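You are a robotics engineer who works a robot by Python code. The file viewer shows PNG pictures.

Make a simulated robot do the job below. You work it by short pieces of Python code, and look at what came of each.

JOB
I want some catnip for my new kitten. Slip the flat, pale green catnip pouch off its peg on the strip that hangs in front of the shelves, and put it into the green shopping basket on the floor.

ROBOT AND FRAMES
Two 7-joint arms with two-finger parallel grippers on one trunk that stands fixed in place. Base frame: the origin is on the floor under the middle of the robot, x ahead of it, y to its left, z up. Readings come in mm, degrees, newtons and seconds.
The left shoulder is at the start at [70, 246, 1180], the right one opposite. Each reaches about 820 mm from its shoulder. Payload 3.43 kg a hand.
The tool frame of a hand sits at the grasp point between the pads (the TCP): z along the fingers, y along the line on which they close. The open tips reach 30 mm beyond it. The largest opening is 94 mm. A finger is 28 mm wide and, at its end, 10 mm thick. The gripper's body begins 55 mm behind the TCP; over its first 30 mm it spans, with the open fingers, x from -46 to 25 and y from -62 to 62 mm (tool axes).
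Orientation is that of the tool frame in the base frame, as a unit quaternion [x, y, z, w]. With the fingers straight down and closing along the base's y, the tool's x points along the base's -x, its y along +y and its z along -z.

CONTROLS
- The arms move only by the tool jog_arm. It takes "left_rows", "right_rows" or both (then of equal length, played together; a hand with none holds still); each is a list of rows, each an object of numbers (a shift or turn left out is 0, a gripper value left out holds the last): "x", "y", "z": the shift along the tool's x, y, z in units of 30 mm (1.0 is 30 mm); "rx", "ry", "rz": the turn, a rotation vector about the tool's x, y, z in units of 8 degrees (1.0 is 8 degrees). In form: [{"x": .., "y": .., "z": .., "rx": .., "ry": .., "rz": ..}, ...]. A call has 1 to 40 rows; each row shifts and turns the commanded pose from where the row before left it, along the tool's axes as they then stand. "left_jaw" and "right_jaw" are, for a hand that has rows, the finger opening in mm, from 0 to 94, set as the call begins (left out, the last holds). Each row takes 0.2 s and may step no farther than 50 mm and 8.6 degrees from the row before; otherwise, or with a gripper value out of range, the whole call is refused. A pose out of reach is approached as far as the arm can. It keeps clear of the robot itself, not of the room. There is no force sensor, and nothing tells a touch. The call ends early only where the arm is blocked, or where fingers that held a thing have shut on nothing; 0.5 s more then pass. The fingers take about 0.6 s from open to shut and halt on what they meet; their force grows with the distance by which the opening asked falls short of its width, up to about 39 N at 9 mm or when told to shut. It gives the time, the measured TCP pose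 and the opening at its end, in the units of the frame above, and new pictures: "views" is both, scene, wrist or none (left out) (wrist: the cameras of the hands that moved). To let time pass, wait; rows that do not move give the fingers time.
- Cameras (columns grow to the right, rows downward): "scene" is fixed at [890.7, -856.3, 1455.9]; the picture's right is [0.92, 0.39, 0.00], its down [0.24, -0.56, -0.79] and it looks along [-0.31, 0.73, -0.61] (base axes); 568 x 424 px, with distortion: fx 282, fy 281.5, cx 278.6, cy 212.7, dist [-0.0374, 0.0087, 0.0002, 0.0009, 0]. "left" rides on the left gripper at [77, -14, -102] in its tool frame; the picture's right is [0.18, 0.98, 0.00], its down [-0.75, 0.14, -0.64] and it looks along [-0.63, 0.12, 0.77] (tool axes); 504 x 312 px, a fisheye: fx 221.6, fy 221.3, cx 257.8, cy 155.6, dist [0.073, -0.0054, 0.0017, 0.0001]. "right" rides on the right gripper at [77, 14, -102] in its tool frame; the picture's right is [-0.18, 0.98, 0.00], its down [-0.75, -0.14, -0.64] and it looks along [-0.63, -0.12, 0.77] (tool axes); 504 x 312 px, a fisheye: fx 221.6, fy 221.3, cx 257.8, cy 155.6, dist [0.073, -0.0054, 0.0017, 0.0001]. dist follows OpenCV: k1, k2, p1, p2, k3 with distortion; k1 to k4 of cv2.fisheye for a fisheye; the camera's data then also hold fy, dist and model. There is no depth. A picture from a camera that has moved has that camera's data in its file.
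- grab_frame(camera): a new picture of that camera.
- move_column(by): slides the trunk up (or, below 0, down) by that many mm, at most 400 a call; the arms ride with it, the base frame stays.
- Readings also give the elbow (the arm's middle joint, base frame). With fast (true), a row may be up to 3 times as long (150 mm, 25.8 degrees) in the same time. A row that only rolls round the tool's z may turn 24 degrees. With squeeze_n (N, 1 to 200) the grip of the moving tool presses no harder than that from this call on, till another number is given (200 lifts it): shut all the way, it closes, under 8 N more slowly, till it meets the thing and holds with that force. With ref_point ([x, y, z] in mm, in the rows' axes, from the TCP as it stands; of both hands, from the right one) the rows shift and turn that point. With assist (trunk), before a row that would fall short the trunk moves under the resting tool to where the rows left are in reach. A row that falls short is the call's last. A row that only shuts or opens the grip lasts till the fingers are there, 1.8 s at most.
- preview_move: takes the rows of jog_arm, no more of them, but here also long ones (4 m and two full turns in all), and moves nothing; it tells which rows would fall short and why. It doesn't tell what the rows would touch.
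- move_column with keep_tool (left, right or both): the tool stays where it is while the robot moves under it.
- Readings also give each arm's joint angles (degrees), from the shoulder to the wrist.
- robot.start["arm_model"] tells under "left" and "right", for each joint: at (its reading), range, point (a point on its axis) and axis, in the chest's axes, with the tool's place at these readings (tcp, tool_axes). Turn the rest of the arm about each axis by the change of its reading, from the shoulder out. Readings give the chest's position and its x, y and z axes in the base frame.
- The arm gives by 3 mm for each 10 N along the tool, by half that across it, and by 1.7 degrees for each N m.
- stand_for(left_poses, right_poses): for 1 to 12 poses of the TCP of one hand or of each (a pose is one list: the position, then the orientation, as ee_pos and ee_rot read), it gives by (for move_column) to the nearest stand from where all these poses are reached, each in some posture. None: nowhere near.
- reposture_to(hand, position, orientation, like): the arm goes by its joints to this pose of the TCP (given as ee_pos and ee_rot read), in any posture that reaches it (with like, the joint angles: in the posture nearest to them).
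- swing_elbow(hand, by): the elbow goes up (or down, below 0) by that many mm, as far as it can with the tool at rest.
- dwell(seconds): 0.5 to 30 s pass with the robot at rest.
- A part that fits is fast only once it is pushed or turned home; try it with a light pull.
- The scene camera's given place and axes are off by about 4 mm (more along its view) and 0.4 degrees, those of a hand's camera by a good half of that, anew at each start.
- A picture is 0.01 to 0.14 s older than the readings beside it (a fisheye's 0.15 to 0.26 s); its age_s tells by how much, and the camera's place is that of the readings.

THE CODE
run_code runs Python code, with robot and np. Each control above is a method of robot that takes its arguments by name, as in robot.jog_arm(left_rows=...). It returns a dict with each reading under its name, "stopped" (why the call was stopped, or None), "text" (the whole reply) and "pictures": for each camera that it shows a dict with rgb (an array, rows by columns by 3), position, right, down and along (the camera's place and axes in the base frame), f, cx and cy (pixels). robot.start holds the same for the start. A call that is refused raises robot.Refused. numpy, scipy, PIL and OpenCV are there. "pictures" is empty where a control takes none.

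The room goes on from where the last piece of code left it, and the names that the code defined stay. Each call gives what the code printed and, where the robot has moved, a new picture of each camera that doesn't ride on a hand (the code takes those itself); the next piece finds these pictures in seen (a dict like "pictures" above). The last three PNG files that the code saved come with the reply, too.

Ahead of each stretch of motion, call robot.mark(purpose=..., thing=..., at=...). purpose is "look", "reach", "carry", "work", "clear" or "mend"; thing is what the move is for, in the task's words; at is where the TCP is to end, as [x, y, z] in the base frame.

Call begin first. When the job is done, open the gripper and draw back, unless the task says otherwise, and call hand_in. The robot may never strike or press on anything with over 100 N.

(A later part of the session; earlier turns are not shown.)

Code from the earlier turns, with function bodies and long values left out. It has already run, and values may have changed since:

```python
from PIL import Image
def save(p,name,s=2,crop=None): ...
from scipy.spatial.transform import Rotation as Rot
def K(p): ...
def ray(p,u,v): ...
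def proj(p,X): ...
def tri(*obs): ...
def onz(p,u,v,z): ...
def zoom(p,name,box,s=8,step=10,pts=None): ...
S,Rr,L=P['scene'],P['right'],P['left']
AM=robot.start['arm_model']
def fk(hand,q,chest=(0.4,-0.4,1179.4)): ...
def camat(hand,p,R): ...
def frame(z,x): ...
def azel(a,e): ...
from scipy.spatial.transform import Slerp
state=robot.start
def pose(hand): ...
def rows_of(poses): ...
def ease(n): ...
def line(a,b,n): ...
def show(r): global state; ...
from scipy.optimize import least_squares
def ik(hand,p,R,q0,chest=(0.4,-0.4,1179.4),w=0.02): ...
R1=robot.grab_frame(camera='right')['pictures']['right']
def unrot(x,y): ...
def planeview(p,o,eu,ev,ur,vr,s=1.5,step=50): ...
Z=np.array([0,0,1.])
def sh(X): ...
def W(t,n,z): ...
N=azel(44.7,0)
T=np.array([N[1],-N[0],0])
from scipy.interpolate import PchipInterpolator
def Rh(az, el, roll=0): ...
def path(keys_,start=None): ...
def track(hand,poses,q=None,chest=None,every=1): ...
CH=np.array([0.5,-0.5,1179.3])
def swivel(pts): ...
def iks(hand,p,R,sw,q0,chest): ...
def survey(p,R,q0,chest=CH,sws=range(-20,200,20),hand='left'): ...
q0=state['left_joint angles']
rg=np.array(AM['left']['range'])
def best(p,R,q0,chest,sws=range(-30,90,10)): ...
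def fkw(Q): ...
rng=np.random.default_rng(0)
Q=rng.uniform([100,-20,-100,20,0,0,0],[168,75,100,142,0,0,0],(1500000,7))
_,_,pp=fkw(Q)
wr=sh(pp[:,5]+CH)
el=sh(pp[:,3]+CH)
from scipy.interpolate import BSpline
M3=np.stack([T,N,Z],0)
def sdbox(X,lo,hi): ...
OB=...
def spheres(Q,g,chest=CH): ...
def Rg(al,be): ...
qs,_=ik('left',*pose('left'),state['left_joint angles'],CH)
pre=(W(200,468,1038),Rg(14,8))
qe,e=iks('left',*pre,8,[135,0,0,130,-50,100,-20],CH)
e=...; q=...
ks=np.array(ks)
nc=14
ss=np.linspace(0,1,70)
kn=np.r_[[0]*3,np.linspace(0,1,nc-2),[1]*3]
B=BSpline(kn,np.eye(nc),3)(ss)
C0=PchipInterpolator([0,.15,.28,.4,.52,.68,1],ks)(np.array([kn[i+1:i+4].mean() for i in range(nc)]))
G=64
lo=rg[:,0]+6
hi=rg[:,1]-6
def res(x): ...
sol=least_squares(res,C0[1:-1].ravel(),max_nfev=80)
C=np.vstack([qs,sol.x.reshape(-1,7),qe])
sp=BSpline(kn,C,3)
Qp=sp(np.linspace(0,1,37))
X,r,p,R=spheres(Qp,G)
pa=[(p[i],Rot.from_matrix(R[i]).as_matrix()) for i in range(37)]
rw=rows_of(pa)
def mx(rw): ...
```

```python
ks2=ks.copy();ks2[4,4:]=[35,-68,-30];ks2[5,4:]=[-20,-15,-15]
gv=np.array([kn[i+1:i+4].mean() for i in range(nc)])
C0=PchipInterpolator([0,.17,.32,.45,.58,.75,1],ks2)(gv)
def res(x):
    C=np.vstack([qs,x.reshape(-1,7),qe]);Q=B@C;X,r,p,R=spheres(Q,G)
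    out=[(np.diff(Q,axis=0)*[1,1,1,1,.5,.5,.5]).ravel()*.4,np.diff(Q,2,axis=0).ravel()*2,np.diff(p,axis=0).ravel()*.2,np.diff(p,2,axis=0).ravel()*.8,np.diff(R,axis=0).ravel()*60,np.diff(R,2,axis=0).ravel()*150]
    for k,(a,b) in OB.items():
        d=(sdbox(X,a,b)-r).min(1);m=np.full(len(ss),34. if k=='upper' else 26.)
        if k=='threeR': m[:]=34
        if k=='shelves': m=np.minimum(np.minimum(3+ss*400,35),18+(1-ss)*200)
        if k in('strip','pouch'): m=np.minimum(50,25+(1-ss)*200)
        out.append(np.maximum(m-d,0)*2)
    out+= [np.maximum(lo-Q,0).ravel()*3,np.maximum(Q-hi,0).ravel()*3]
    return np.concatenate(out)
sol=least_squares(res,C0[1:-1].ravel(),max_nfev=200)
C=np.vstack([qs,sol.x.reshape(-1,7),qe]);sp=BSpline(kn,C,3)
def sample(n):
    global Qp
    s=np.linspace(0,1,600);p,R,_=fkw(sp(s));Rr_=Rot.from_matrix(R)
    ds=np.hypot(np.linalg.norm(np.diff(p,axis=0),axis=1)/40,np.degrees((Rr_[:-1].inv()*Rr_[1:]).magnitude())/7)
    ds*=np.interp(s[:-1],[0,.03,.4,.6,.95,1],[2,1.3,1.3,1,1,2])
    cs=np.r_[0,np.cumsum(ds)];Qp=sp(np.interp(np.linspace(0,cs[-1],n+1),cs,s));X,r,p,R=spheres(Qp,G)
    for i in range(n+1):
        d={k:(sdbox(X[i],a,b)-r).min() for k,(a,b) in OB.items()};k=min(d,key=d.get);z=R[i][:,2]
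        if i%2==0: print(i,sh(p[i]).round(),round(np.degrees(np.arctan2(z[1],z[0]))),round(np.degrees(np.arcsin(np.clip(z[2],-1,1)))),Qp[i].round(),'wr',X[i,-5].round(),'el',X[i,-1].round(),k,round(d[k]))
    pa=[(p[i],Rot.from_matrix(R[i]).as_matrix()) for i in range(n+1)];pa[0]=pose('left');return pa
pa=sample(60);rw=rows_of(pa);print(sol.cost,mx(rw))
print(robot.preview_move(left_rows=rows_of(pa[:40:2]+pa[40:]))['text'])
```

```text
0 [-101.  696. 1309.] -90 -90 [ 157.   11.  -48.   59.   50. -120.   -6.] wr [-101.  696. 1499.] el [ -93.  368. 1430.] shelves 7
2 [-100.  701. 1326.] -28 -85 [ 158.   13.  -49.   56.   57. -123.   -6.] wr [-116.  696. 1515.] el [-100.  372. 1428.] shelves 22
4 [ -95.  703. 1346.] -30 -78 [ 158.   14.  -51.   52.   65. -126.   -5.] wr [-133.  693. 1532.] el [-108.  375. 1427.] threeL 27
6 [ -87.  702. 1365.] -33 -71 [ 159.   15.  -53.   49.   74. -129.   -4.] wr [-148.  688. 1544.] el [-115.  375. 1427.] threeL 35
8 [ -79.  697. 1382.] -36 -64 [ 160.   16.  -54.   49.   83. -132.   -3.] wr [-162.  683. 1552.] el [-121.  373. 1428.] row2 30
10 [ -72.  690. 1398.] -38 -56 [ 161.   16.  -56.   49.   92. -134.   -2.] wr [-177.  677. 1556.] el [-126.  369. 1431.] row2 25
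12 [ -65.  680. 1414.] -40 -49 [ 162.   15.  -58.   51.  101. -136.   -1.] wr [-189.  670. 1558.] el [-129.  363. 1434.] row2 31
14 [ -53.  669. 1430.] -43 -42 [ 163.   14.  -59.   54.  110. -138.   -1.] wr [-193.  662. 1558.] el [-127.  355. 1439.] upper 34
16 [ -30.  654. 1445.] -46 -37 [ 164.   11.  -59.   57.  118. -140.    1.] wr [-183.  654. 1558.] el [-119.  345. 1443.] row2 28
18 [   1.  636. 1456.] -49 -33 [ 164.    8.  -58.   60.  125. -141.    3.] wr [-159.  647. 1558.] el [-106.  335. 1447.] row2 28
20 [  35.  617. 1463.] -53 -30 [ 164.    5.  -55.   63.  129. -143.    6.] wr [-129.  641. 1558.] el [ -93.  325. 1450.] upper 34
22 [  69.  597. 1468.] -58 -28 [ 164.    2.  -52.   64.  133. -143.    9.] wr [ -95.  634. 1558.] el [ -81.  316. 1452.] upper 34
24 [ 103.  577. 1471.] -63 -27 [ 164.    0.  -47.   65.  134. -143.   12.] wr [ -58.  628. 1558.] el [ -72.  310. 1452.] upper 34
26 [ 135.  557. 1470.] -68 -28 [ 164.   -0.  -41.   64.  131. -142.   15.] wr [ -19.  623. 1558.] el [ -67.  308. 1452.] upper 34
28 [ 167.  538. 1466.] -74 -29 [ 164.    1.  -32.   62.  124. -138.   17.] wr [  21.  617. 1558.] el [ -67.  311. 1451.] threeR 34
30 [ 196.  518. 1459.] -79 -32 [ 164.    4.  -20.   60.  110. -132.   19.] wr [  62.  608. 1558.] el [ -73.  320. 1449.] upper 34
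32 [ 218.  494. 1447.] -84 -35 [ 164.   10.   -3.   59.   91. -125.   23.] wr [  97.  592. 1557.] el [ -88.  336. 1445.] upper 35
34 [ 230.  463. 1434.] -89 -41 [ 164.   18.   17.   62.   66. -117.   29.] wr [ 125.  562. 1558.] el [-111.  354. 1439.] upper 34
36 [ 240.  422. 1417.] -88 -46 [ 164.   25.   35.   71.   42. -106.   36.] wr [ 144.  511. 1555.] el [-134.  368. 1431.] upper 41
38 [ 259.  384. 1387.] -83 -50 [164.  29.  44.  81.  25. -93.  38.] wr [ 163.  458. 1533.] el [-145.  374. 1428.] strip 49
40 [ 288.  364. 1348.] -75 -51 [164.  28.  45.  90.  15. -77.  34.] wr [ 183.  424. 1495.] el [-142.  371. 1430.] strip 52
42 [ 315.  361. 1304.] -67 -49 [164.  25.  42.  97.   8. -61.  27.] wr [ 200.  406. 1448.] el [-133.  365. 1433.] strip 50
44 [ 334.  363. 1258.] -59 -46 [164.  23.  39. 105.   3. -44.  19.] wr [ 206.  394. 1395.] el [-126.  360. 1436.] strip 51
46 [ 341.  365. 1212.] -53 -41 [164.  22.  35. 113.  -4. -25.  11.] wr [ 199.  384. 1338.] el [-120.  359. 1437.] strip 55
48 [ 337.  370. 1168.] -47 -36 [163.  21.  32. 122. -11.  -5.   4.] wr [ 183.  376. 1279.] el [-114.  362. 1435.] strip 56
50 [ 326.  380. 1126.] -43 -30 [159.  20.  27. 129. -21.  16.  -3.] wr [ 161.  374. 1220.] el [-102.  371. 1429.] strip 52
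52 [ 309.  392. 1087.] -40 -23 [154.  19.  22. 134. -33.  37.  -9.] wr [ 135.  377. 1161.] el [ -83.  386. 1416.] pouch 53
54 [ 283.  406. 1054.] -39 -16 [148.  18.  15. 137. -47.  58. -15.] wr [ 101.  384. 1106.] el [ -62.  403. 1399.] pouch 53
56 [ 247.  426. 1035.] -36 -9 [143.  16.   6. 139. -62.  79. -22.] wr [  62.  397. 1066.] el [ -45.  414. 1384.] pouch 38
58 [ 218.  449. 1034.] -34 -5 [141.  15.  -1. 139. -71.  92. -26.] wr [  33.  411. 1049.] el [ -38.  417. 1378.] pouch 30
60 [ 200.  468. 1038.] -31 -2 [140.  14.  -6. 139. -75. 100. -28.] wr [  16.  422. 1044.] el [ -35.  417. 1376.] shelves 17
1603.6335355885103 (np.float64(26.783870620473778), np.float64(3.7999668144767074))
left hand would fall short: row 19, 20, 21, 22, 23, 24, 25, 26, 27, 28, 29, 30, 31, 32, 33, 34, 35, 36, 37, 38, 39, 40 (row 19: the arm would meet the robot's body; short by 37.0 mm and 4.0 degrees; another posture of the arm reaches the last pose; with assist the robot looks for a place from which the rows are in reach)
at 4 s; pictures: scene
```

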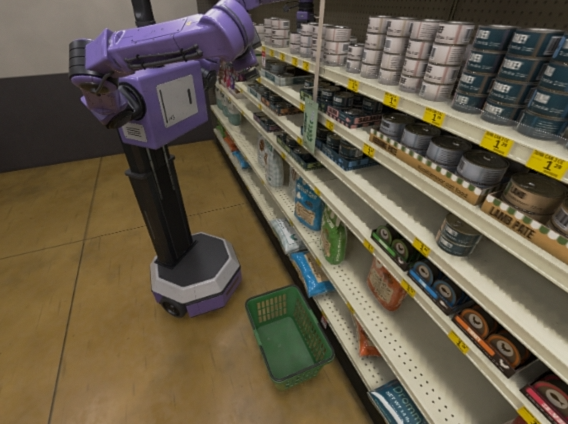

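```python
res0=res
def res2(x):
    Q=B@np.vstack([qs,x.reshape(-1,7),qe])
    l2=np.interp(ss,[0,.1,.3,.45,.7,1],[10,14,17,20,16,10])
    return np.r_[res0(x),np.maximum(l2-Q[:,1],0)*3,np.maximum(Q[:,0]-161,0)*2]
sol=least_squares(res2,sol.x,max_nfev=200)
C=np.vstack([qs,sol.x.reshape(-1,7),qe]);sp=BSpline(kn,C,3)
pa=sample(40);rw=rows_of(pa);print(sol.cost,mx(rw))
print(robot.preview_move(left_rows=rw)['text'])
```

```text
0 [-101.  696. 1309.] -90 -90 [ 157.   11.  -48.   59.   50. -120.   -6.] wr [-101.  696. 1499.] el [ -93.  368. 1430.] shelves 7
2 [ -99.  701. 1333.] -36 -82 [ 157.   13.  -51.   54.   62. -126.   -4.] wr [-124.  696. 1521.] el [-100.  375. 1426.] threeL 24
4 [ -90.  698. 1361.] -38 -72 [ 157.   15.  -55.   49.   78. -133.    0.] wr [-148.  690. 1542.] el [-109.  378. 1425.] threeL 30
6 [ -79.  690. 1386.] -41 -62 [ 158.   15.  -58.   48.   93. -138.    5.] wr [-168.  682. 1553.] el [-116.  376. 1427.] row2 29
8 [ -68.  682. 1409.] -43 -52 [ 160.   16.  -60.   49.  106. -142.    9.] wr [-185.  676. 1558.] el [-122.  372. 1429.] row2 28
10 [ -50.  673. 1432.] -45 -42 [ 161.   16.  -60.   49.  118. -144.   13.] wr [-192.  673. 1558.] el [-126.  369. 1431.] upper 34
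12 [ -20.  664. 1454.] -50 -33 [ 161.   16.  -56.   49.  125. -145.   18.] wr [-178.  676. 1558.] el [-127.  370. 1431.] row2 25
14 [  22.  648. 1468.] -57 -28 [ 161.   17.  -47.   48.  127. -145.   22.] wr [-142.  682. 1558.] el [-124.  372. 1429.] upper 34
16 [  64.  626. 1472.] -65 -27 [ 161.   18.  -35.   47.  122. -144.   26.] wr [ -95.  684. 1558.] el [-120.  375. 1427.] upper 34
18 [ 106.  598. 1472.] -73 -27 [ 161.   19.  -21.   47.  112. -141.   27.] wr [ -43.  677. 1558.] el [-118.  377. 1426.] upper 34
20 [ 149.  562. 1470.] -80 -27 [ 161.   20.   -6.   49.   98. -134.   28.] wr [  11.  659. 1558.] el [-117.  378. 1425.] upper 34
22 [ 192.  517. 1462.] -86 -30 [ 161.   24.   14.   54.   75. -123.   27.] wr [  67.  623. 1557.] el [-124.  381. 1423.] upper 35
24 [ 226.  465. 1425.] -86 -34 [ 161.   34.   35.   70.   43. -101.   26.] wr [ 107.  568. 1532.] el [-157.  399. 1409.] threeR 35
26 [ 244.  419. 1371.] -78 -36 [161.  45.  47.  92.  15. -77.  24.] wr [ 115.  503. 1482.] el [-194.  420. 1382.] threeR 40
28 [ 267.  391. 1311.] -69 -34 [161.  49.  47. 108.  -3. -53.  21.] wr [ 123.  455. 1418.] el [-208.  427. 1369.] strip 50
30 [ 284.  375. 1245.] -62 -30 [161.  48.  41. 121. -18. -29.  14.] wr [ 127.  422. 1341.] el [-207.  428. 1368.] strip 54
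32 [ 291.  375. 1178.] -55 -25 [160.  45.  32. 131. -32.  -2.   6.] wr [ 122.  404. 1259.] el [-193.  427. 1375.] strip 59
34 [ 285.  389. 1116.] -49 -19 [155.  38.  21. 136. -47.  26.  -3.] wr [ 106.  400. 1177.] el [-159.  430. 1381.] pouch 50
36 [ 261.  412. 1063.] -43 -12 [148.  29.  10. 138. -62.  57. -14.] wr [  75.  405. 1101.] el [-108.  432. 1381.] shelves 44
38 [ 223.  443. 1039.] -36 -5 [143.  19.  -0. 139. -72.  85. -23.] wr [  36.  414. 1057.] el [ -60.  425. 1378.] pouch 30
40 [ 200.  468. 1038.] -31 -2 [140.  14.  -6. 139. -75. 100. -28.] wr [  16.  422. 1044.] el [ -35.  417. 1376.] shelves 17
1377.9673156833803 (np.float64(38.068517519126374), np.float64(5.264413786422254))
left hand would fall short: row 26, 27, 28, 29, 30, 31, 32, 33, 34, 35, 36, 37, 38 (row 26: the arm would meet the robot's body; short by 26.0 mm and 3.0 degrees; another posture of the arm reaches the last pose; with assist the robot looks for a place from which the rows are in reach)
at 4 s; pictures: scene
```

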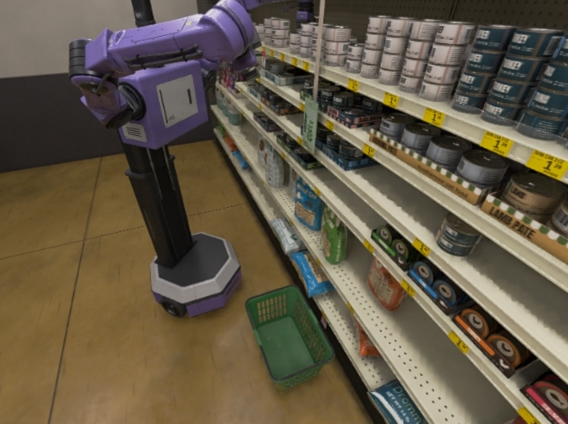

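```python
def res3(x):
    Q=B@np.vstack([qs,x.reshape(-1,7),qe])
    l2=np.interp(ss,[0,.1,.3,.45,.7,1],[10,13,14,14,12,10])
    return np.r_[res0(x),np.maximum(l2-Q[:,1],0)*3,np.maximum(Q[:,1]-18,0)*3,np.maximum(Q[:,0]-160,0)*2]
sol=least_squares(res3,sol.x,max_nfev=200)
C=np.vstack([qs,sol.x.reshape(-1,7),qe]);sp=BSpline(kn,C,3)
pa=sample(40);rw=rows_of(pa);print(sol.cost,mx(rw))
print(robot.preview_move(left_rows=rw)['text'])
```

```text
0 [-101.  696. 1309.] -90 -90 [ 157.   11.  -48.   59.   50. -120.   -6.] wr [-101.  696. 1499.] el [ -93.  368. 1430.] shelves 7
2 [ -98.  701. 1339.] -39 -81 [ 157.   15.  -51.   51.   65. -128.   -0.] wr [-129.  698. 1526.] el [-105.  379. 1424.] threeL 25
4 [ -86.  698. 1371.] -41 -69 [ 157.   17.  -54.   46.   83. -136.    8.] wr [-155.  692. 1548.] el [-117.  384. 1422.] row2 36
6 [ -75.  690. 1398.] -43 -56 [ 159.   18.  -57.   45.  100. -142.   14.] wr [-180.  685. 1556.] el [-126.  382. 1423.] row2 26
8 [ -59.  682. 1425.] -45 -44 [ 160.   18.  -59.   46.  115. -144.   19.] wr [-194.  681. 1558.] el [-131.  379. 1425.] upper 34
10 [ -26.  672. 1452.] -49 -34 [ 160.   18.  -55.   46.  124. -145.   25.] wr [-183.  682. 1558.] el [-131.  378. 1426.] row2 26
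12 [  24.  653. 1468.] -57 -28 [ 160.   18.  -46.   45.  125. -144.   31.] wr [-140.  687. 1558.] el [-125.  378. 1425.] row2 33
14 [  77.  626. 1473.] -66 -26 [ 160.   18.  -33.   46.  120. -142.   35.] wr [ -83.  685. 1557.] el [-117.  378. 1425.] upper 35
16 [ 128.  590. 1474.] -74 -26 [ 160.   18.  -19.   47.  111. -138.   38.] wr [ -22.  673. 1558.] el [-109.  376. 1426.] upper 34
18 [ 172.  546. 1469.] -83 -28 [ 160.   18.   -5.   49.  100. -134.   42.] wr [  39.  648. 1558.] el [-103.  373. 1428.] threeR 33
20 [ 203.  497. 1452.] -92 -34 [ 160.   18.    9.   53.   86. -132.   46.] wr [  94.  611. 1558.] el [-100.  368. 1430.] upper 34
22 [ 226.  445. 1429.] -99 -43 [ 161.   18.   22.   59.   69. -128.   51.] wr [ 144.  558. 1558.] el [ -99.  363. 1433.] upper 34
24 [ 257.  386. 1404.] -100 -53 [ 161.   18.   37.   66.   47. -116.   55.] wr [ 192.  479. 1556.] el [ -97.  356. 1437.] strip 49
26 [ 301.  345. 1356.] -86 -61 [160.  18.  48.  77.  23. -96.  55.] wr [ 229.  406. 1521.] el [ -92.  355. 1437.] strip 61
28 [ 338.  335. 1287.] -66 -59 [159.  18.  49.  90.   3. -70.  49.] wr [ 247.  369. 1451.] el [ -88.  357. 1435.] strip 77
30 [ 353.  340. 1215.] -53 -52 [160.  18.  43. 105. -12. -41.  39.] wr [ 236.  356. 1364.] el [ -92.  356. 1436.] strip 79
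32 [ 342.  360. 1147.] -48 -41 [160.  18.  34. 120. -25.  -9.  27.] wr [ 199.  365. 1272.] el [ -94.  359. 1435.] strip 65
34 [ 312.  385. 1090.] -45 -30 [157.  18.  22. 131. -39.  23.  12.] wr [ 148.  384. 1185.] el [ -86.  373. 1426.] strip 50
36 [ 269.  412. 1052.] -41 -18 [151.  17.  10. 137. -55.  56.  -5.] wr [  89.  399. 1110.] el [ -68.  394. 1407.] pouch 53
38 [ 225.  443. 1036.] -36 -8 [144.  16.  -0. 139. -69.  84. -20.] wr [  40.  412. 1062.] el [ -47.  412. 1386.] pouch 29
40 [ 200.  468. 1038.] -31 -2 [140.  14.  -6. 139. -75. 100. -28.] wr [  16.  422. 1044.] el [ -35.  417. 1376.] shelves 17
1776.8085009394408 (np.float64(39.70587763866468), np.float64(6.75085371049417))
every row is in reach
at 4 s; pictures: scene
```

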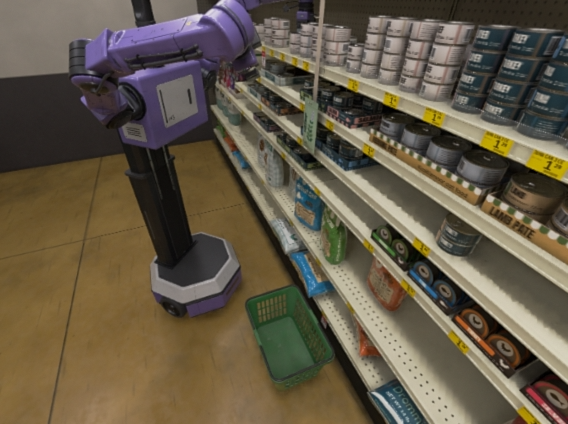

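```python
def axes(hand,q):
    m=AM[hand];R=np.eye(3);out=[]
    for i in range(7):
        a=np.array(m['axis'][i]);a=a/np.linalg.norm(a);out.append(R@a)
        R=R@Rot.from_rotvec(a*np.radians(q[i]-m['at'][i])).as_matrix()
    return np.array(out)
for i in range(0,41,4): print(i,(axes('left',Qp[i])[5]@M3.T).round(2))
qr=state['right_joint angles'];wr_=fk('right',qr,CH)[2][5];ax=axes('right',qr);print(ax[4:])
S1=seen['scene']
circ=[wr_+54*(np.cos(a)*S1['right']+np.sin(a)*Z) for a in np.linspace(0,6.28,16)]
zoom(S1,'a.png',(130,0,290,100),8,pts=proj(S1,[wr_,wr_+25*ax[5],wr_+50*ax[5]]+circ))
wl=W(-101,696,1499.4)
zoom(R1,'b.png',(310,0,400,110),10,pts=proj(R1,[wl,wl+54*Z,wl+50*axes('left',qs)[5]]))
```

```text
0 [ 0.68 -0.54  0.5 ]
4 [ 0.34 -0.68  0.65]
8 [-0.07 -0.77  0.63]
12 [-0.43 -0.73  0.53]
16 [-0.63 -0.54  0.56]
20 [-0.66 -0.39  0.64]
24 [-0.59 -0.47  0.66]
28 [-0.49 -0.74  0.46]
32 [-0.4  -0.85  0.35]
36 [-0.32 -0.83  0.45]
40 [-0.3  -0.8   0.52]
[[ 0.97332982  0.15189652  0.17192007]
 [ 0.30158121  0.8304401   0.46842076]
 [-0.3265963   0.89396901 -0.30684567]]
at 4 s; pictures: a.png, b.png
```

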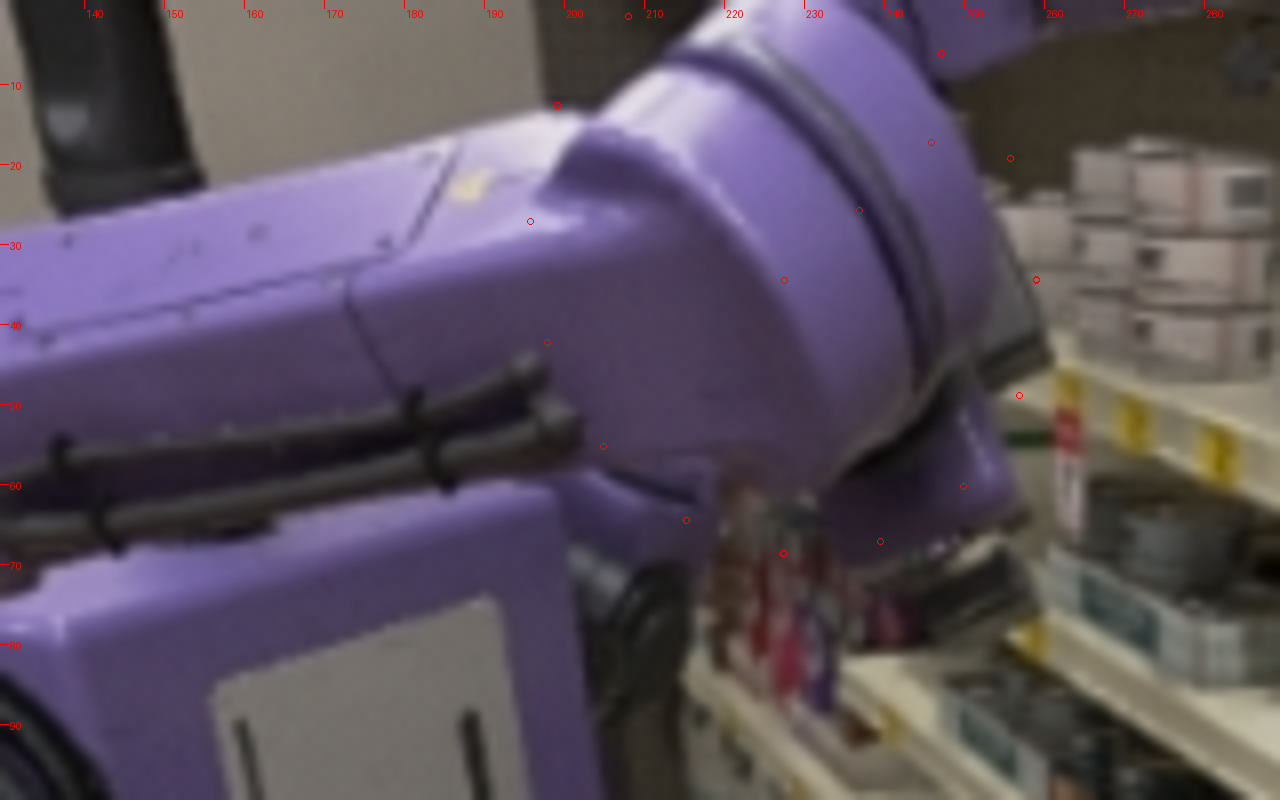

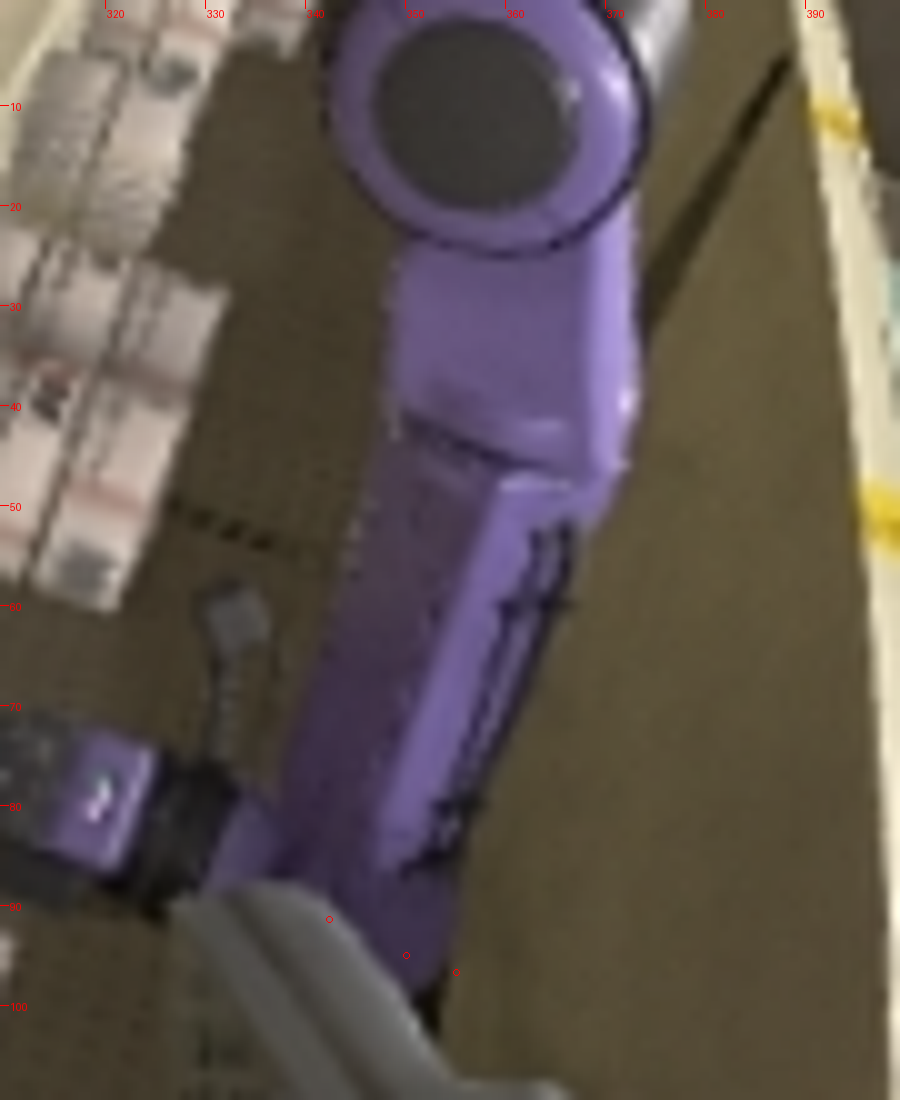

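```python
robot.mark(purpose='reach',thing='catnip pouch',at=pa[-1][0].round().tolist())
show(robot.jog_arm(left_rows=rw,left_jaw=76))
def grab():
    return robot.grab_frame(camera='left')['pictures']['left'],robot.grab_frame(camera='right')['pictures']['right']
def views(l,r):
    Image.fromarray(l['rgb']).rotate(180).resize((1260,780),Image.LANCZOS).save('a.png')
    Image.fromarray(r['rgb']).rotate(90,expand=True).resize((312*3,504*3),Image.LANCZOS).crop((0,300,700,1512)).save('b.png')
L2,R2=grab();views(L2,R2);print(sh(pose('left')[0]),sh(state['left_elbow']))
```

```text
t: 12.9
left_ee_pos: [473.0, 186.8, 1038.6]
left_ee_rot: [0.147, 0.704, -0.232, 0.654]
left_grip_width: 76.0
left_joint angles: [140.7, 60.8, 5.0, 138.8, -72.2, 58.5, -41.6]
left_elbow: [183.5, 497.5, 1275.2]
right_ee_pos: [530.0, -199.7, 1349.2]
right_ee_rot: [-0.303, 0.749, 0.588, 0.02]
right_grip_width: 94.1
right_joint angles: [132.9, 35.5, 48.5, 54.0, 151.2, 130.3, 114.9]
right_elbow: [264.7, -396.0, 1332.8]
left joints allow a turn about the tool's z of: [140.0, -220.0]
trunk travel left (down, up): [-760.0, 80.0]
chest position: [-0.3, 0.3, 1178.7]
chest axes: [[1.0, 0.0, -0.0003], [0.0, 1.0, 0.0002], [0.0003, -0.0002, 1.0]]
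[ 199.9  467.6 1038.6] [-224.5  480.4 1275.2]
at 13 s; pictures: scene, a.png, b.png
```

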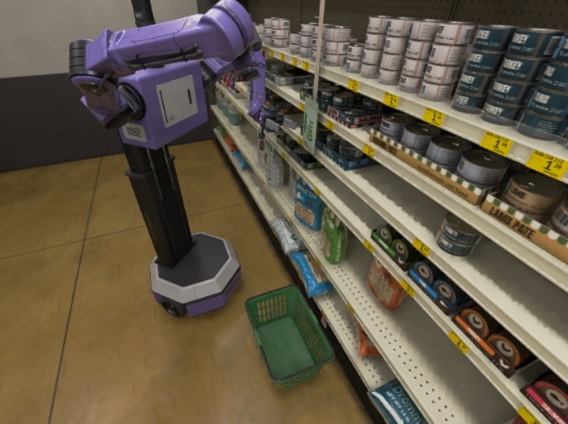

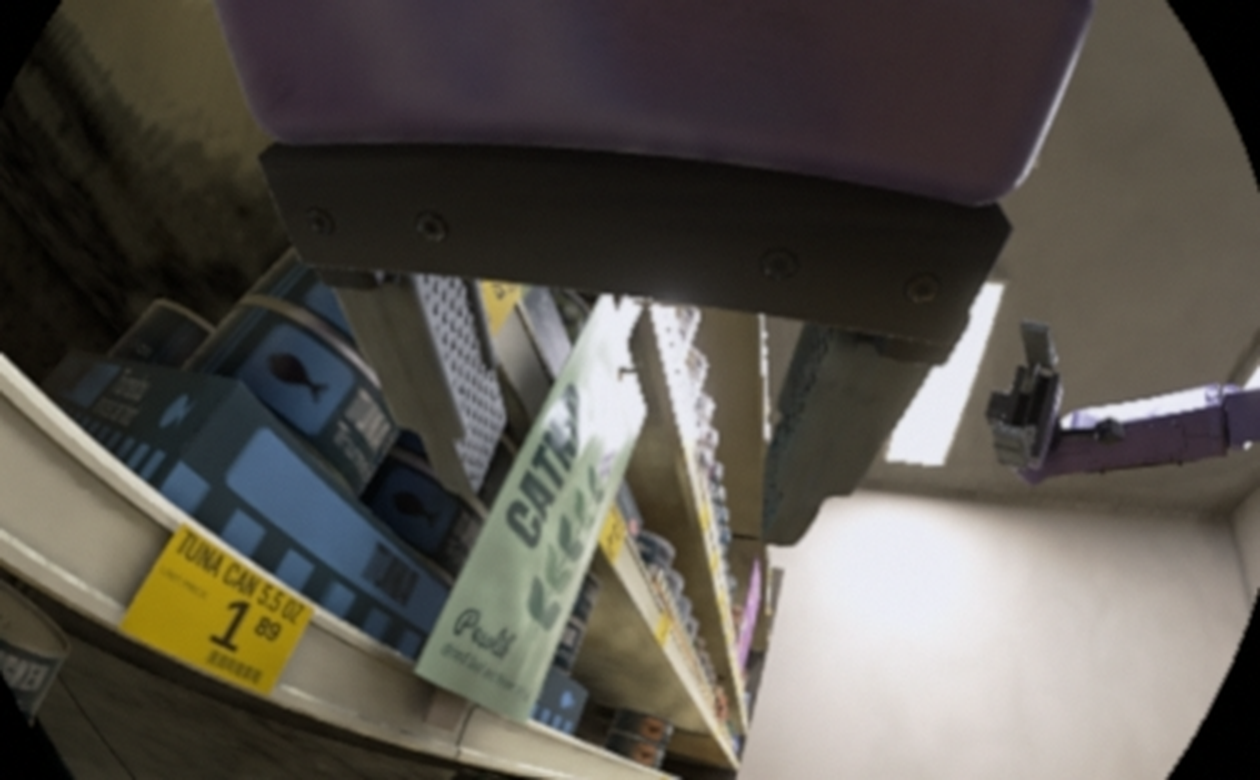

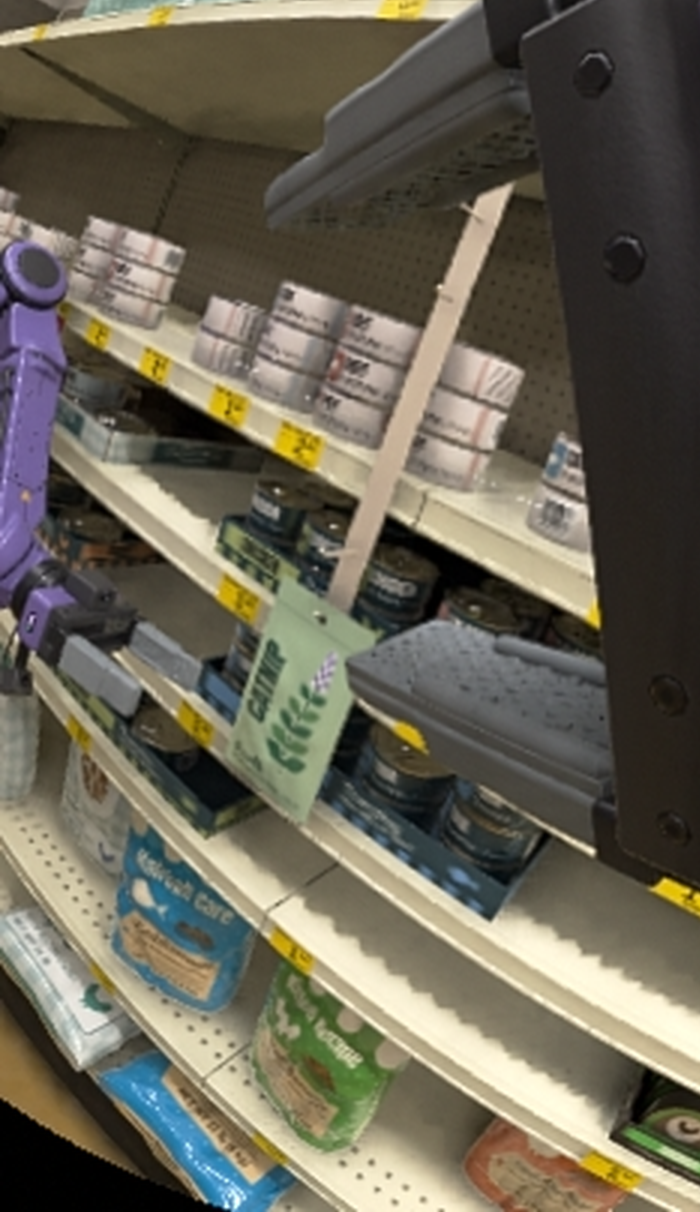

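```python
zoom(L2,'a.png',(225,125,285,205),12,5)
zoom(L2,'b.png',(270,0,400,130),8,10)
zoom(R2,'c.png',(120,55,240,135),10,10)
print(np.abs(R2['rgb'].astype(int)-R1['rgb']).mean(2)[25:180,270:335].mean())
```

```text
12.320562448304386
at 13 s; pictures: a.png, b.png, c.png
```

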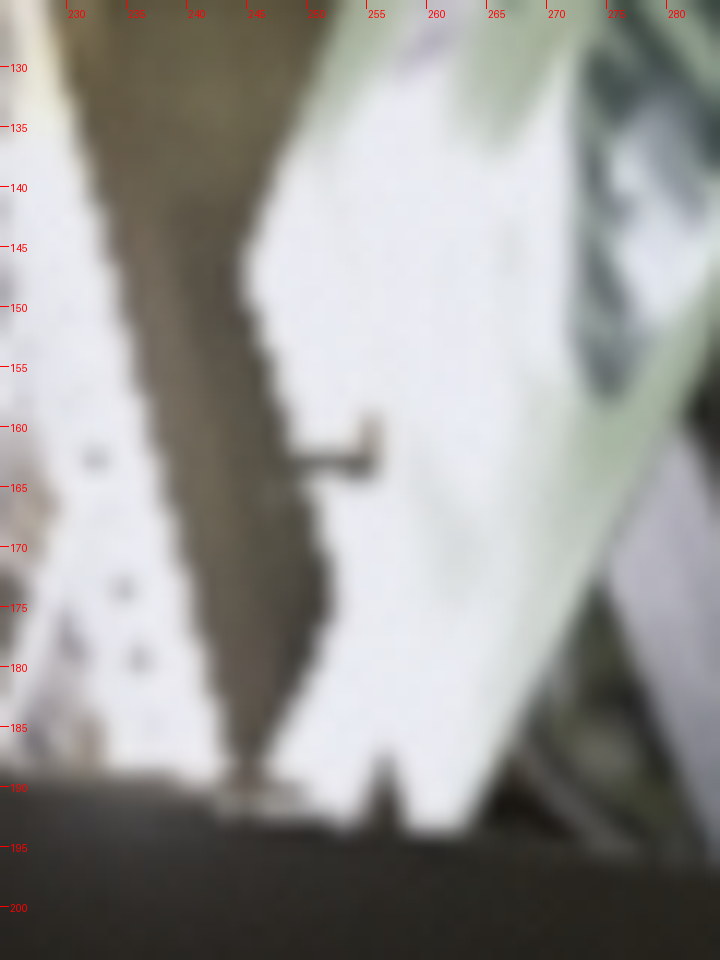

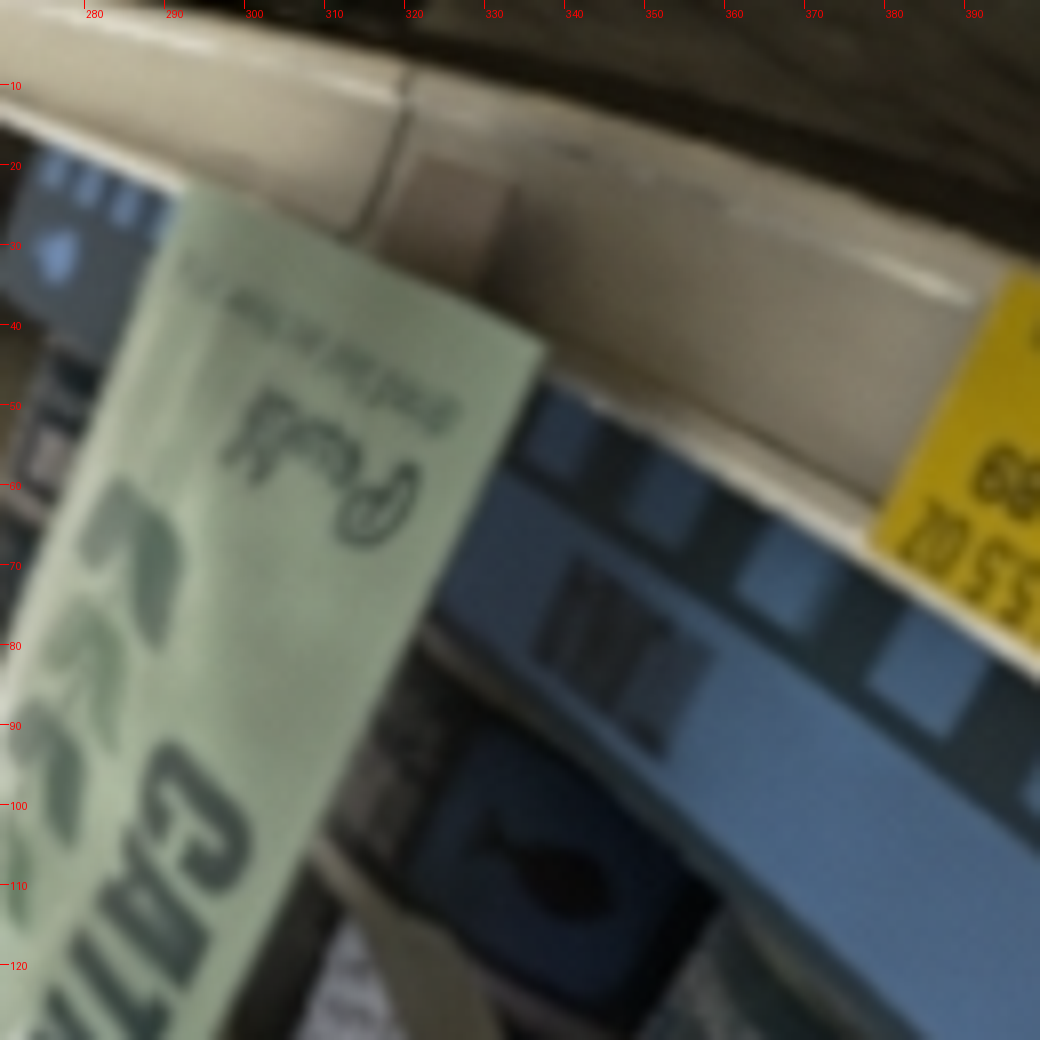

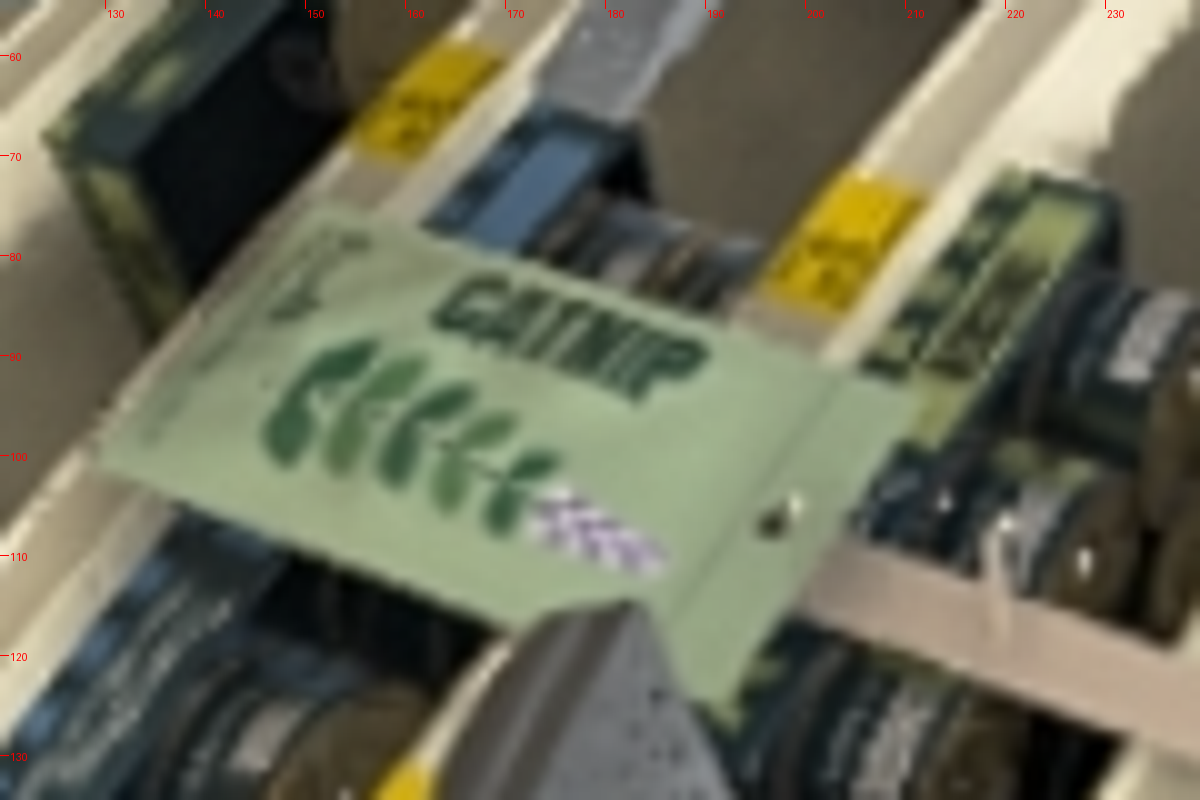

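```python
def tr(n,*o):
    X,e=tri(*o);print(n,sh(X),e);return X
tr('BL',(L2,338,42.7),(R2,151,74.5),(Rr,447,33.5))
tr('BR',(L2,293.5,22),(R2,128.5,101),(Rr,417,65))
tr('TR',(L2,244.5,147),(Rr,480,108))
tr('hole',(L2,255.5,161.5),(R2,196.7,106.7),(Rr,494.3,83.3))
tr('pegtip',(L2,246.8,165.5),(R2,199,104.7),(Rr,496.3,80.7))
tr('upper peg tip',(R2,218.3,106.5),(S,303.7,85.5))
tr('upper peg tip2',(R2,218.3,106.5),(L2,242.5,192))
tr('upper peg base',(R2,219.7,118),(L2,250,190.5))
tr('tag top right',(L2,377.5,67),(R2,161.3,71))
tr('tag bot right',(L2,396,32),(R2,154.5,68.5))
tr('tray corner',(L2,503-238/2.5,311-378/2.5),(R2,181,67.5))
def onn(p,u,v,n):
    o,d=ray(p,u,v);return sh(o+d*(n-o@N)/(d@N))
def ont(p,u,v,t):
    o,d=ray(p,u,v);return sh(o+d*(t-o@T)/(d@T))
for uv in [(338,42.7),(322.5,77),(297,128),(281.5,155),(264,192)]: print('edge',ont(L2,*uv,265))
print('strip bottom',ont(L2,334,22.5,301),ont(L2,321.5,18.5,326))
def enh(im):
    return im
a=planeview(L2,T*314,N,Z,(490,560),(1120,1215),10,10);b=planeview(R2,T*314,N,Z,(490,560),(1120,1215),10,10)
Image.fromarray(np.hstack([np.array(a),np.array(b)])).save('a.png')
a=planeview(S,T*314,N,Z,(490,560),(1390,1495),8,10);b=planeview(R2,T*314,N,Z,(490,560),(1390,1495),8,10)
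Image.fromarray(np.hstack([np.array(a),np.array(b)])).save('b.png')
a=planeview(R1,N*540,T,Z,(-300,450),(1200,1450),1.6);b=planeview(R2,N*540,T,Z,(-300,450),(1200,1450),1.6)
Image.fromarray(np.vstack([np.array(a),np.array(b)])).save('c.png')
```

```text
BL [262.3 530.2 969.6] [3.2, 4.4, 2.0]
BR [362.3 531.3 969.8] [3.7, 3.5, 1.9]
TR [ 360.4  530.4 1160.8] [0.9, 0.9]
hole [ 311.2  531.2 1144.1] [2.0, 3.1, 1.1]
pegtip [ 310.4  520.9 1151.3] [2.2, 3.0, 0.8]
upper peg tip [ 323.1  487.6 1213.2] [6.2, 6.2]
upper peg tip2 [ 296.4  523.3 1191.6] [0.6, 0.6]
upper peg base [ 311.6  542.1 1203.2] [2.0, 2.0]
tag top right [228.1 547.4 972.4] [2.7, 2.7]
tag bot right [227.  547.2 944.8] [1.5, 1.5]
tray corner [ 176.7  562.9 1008.9] [7.2, 7.2]
edge [265.  534.3 972.4]
edge [ 265.   535.  1004.6]
edge [ 265.   534.5 1059.6]
edge [ 265.   532.2 1094.8]
edge [ 265.   533.9 1154.7]
strip bottom [301.  545.9 957.1] [326.  545.9 957.6]
at 13 s; pictures: a.png, b.png, c.png
```

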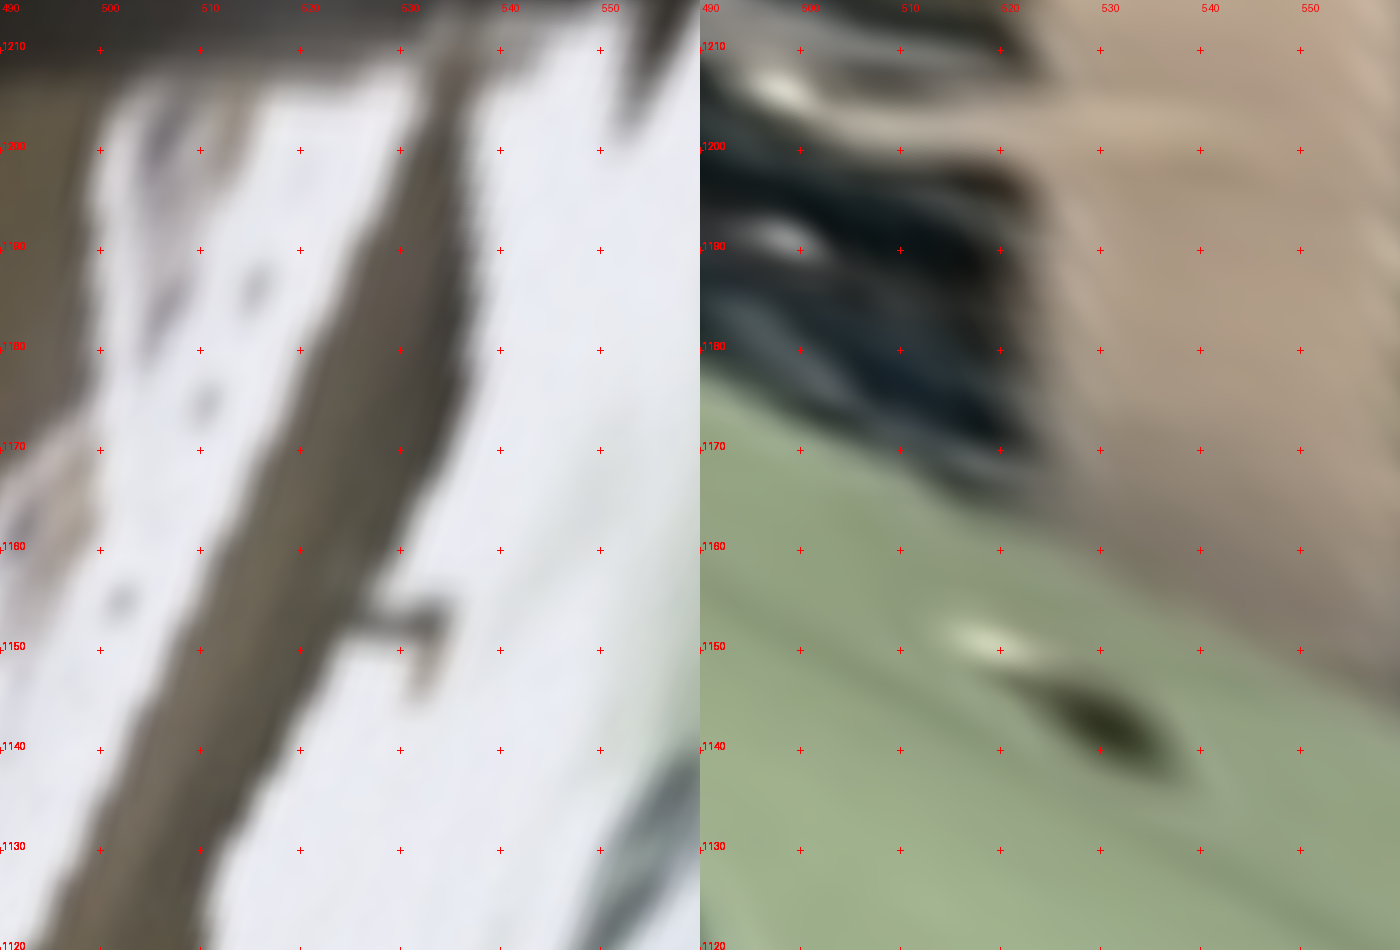

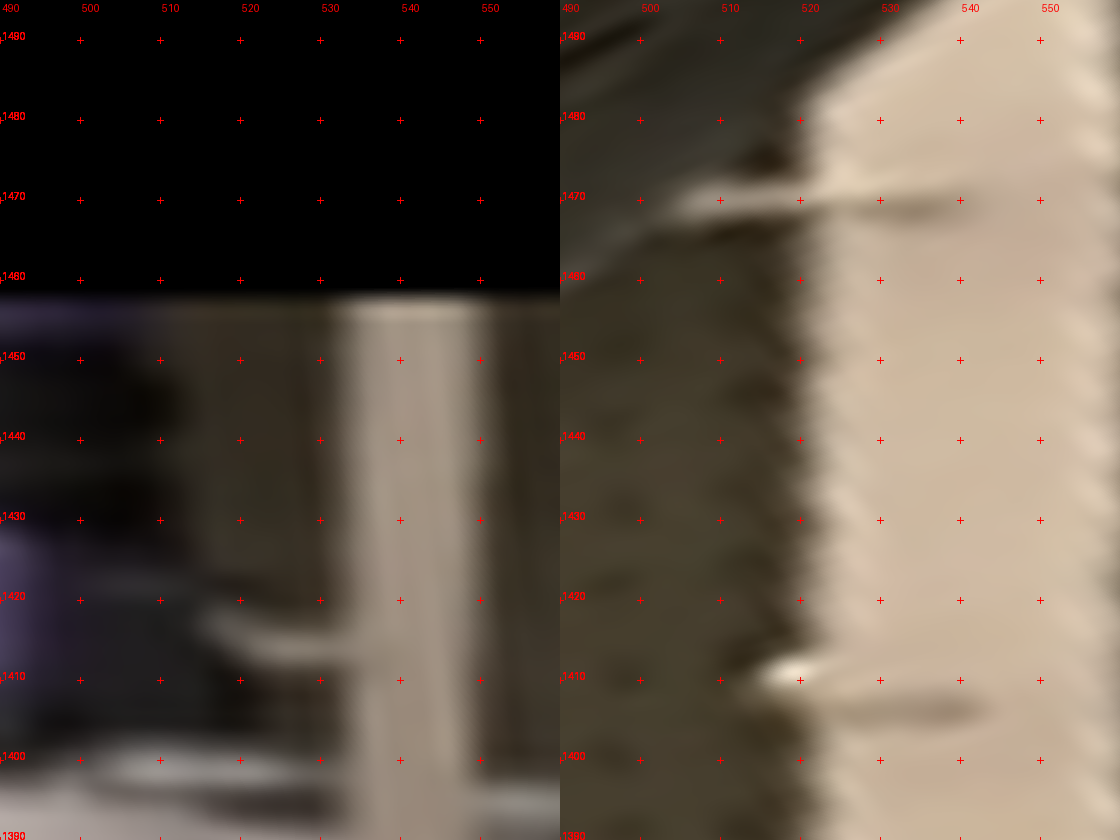

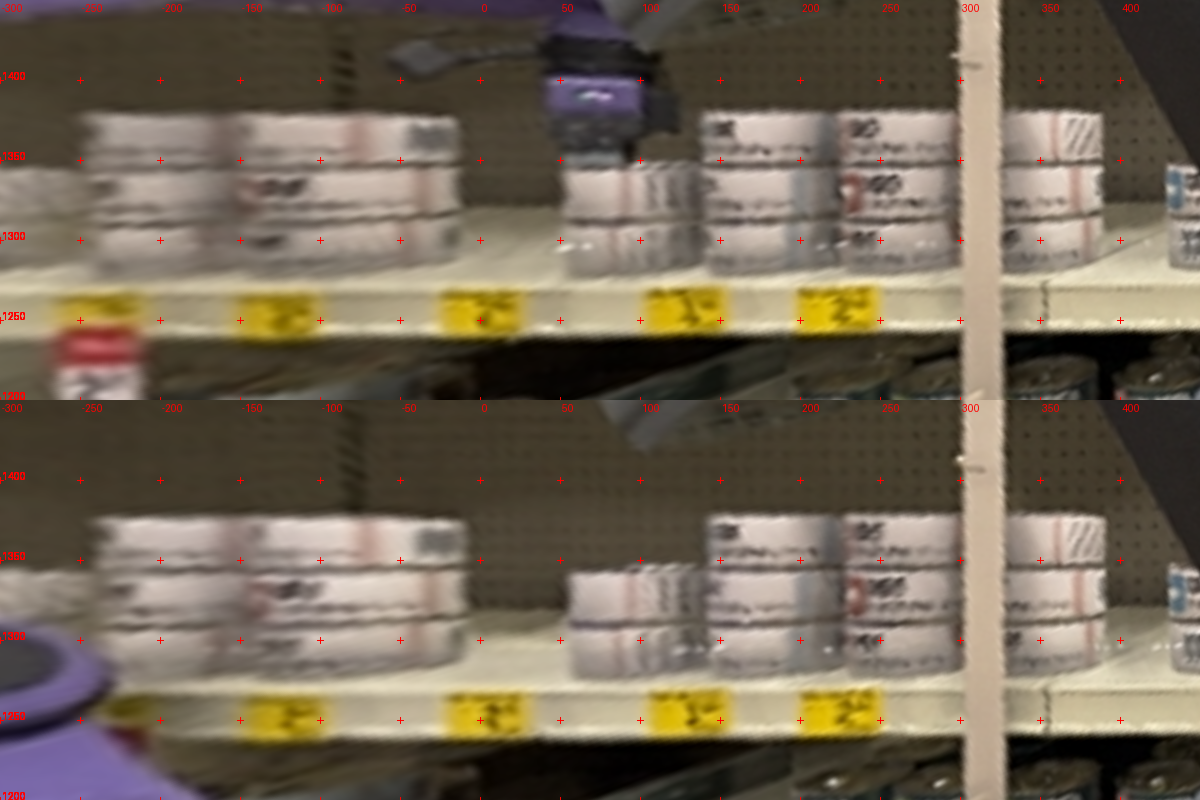

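```python
PEG=W(311,532,1149);RG=Rg(14,9);gr=(PEG+RG@np.array([113,0,-46.]),RG);print(sh(gr[0]))
survey(*gr,state['left_joint angles'],CH,sws=range(60,-21,-20))
robot.mark(purpose='reach',thing='catnip pouch',at=gr[0].round().tolist())
show(robot.swing_elbow(hand='left',by=95));print(sh(pose('left')[0]),sh(state['left_elbow']))
```

```text
[ 266.4  503.3 1039.1]
  sw 60 [123.  57.  28. 126. -64.  51. -39.] err 0.0 margin 18.0 elb [-182.  500. 1249.]
  sw 40 [133.  40.  14. 126. -66.  66. -29.] err 0.0 margin 18.0 elb [-121.  481. 1313.]
  sw 20 [136.  21.   5. 126. -66.  81. -21.] err 0.0 margin 18.0 elb [ -50.  443. 1355.]
  sw 0 [137.   2.  -2. 126. -64.  94. -13.] err 0.0 margin 18.0 elb [  21.  388. 1369.]
  sw -20 [135. -16. -10. 126. -60. 106.  -4.] err 0.0 margin 7.0 elb [  84.  325. 1355.]
t: 14.2
left_ee_pos: [472.5, 186.0, 1038.2]
left_ee_rot: [0.146, 0.705, -0.232, 0.654]
left_grip_width: 76.0
left_joint angles: [141.5, 28.7, -2.7, 138.8, -75.0, 87.0, -31.8]
left_elbow: [250.0, 386.9, 1360.2]
right_ee_pos: [531.0, -201.9, 1349.4]
right_ee_rot: [-0.304, 0.749, 0.588, 0.02]
right_grip_width: 94.1
right_joint angles: [132.9, 35.6, 48.5, 54.1, 151.2, 130.2, 114.9]
right_elbow: [262.7, -399.1, 1337.4]
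trunk travel left (down, up): [-760.0, 80.0]
chest position: [0.7, -1.2, 1180.1]
chest axes: [[1.0, 0.0, -0.0004], [0.0, 1.0, 0.001], [0.0004, -0.001, 1.0]]
[ 200.1  466.7 1038.2] [ -99.2  449.8 1360.2]
at 14 s; pictures: scene
```

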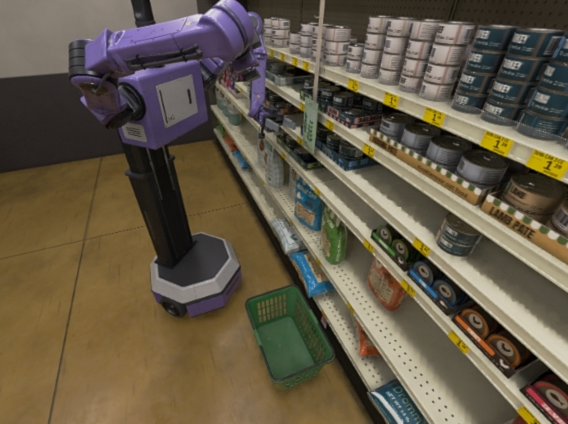

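```python
def via(hand,pts,Rend):
    p0,R0=pose(hand);sl=Slerp([0,1],Rot.from_matrix([R0,Rend]))
    return [(p0,R0)]+[(W(*x),sl((i+1)/len(pts)).as_matrix()) for i,x in enumerate(pts)]
pa=via('left',[(208,479,1038.5),(222,494,1039),(239,501.5,1039),(256,503,1039),(266.5,503.5,1039)],RG)
show(robot.jog_arm(left_rows=rows_of(pa)))
L3,R3=grab();views(L3,R3);print(sh(pose('left')[0]),sh(state['left_elbow']))
```

```text
t: 15.7
left_ee_pos: [545.9, 164.5, 1039.8]
left_ee_rot: [0.143, 0.704, -0.237, 0.654]
left_grip_width: 76.0
left_joint angles: [135.7, 22.9, 5.7, 125.4, -66.3, 79.9, -22.8]
left_elbow: [277.5, 358.8, 1348.8]
right_ee_pos: [530.4, -201.2, 1350.2]
right_ee_rot: [-0.303, 0.749, 0.588, 0.02]
right_grip_width: 94.1
right_joint angles: [132.9, 35.6, 48.5, 54.2, 151.2, 130.2, 114.9]
right_elbow: [262.7, -399.1, 1337.4]
left joints allow a turn about the tool's z of: [160.0, -220.0]
trunk travel left (down, up): [-760.0, 80.0]
chest position: [1.5, -1.8, 1180.3]
chest axes: [[1.0, 0.0, -0.0003], [0.0, 1.0, 0.0001], [0.0003, -0.0001, 1.0]]
[ 267.1  503.7 1039.8] [ -59.8  449.6 1348.8]
at 16 s; pictures: scene, a.png, b.png
```

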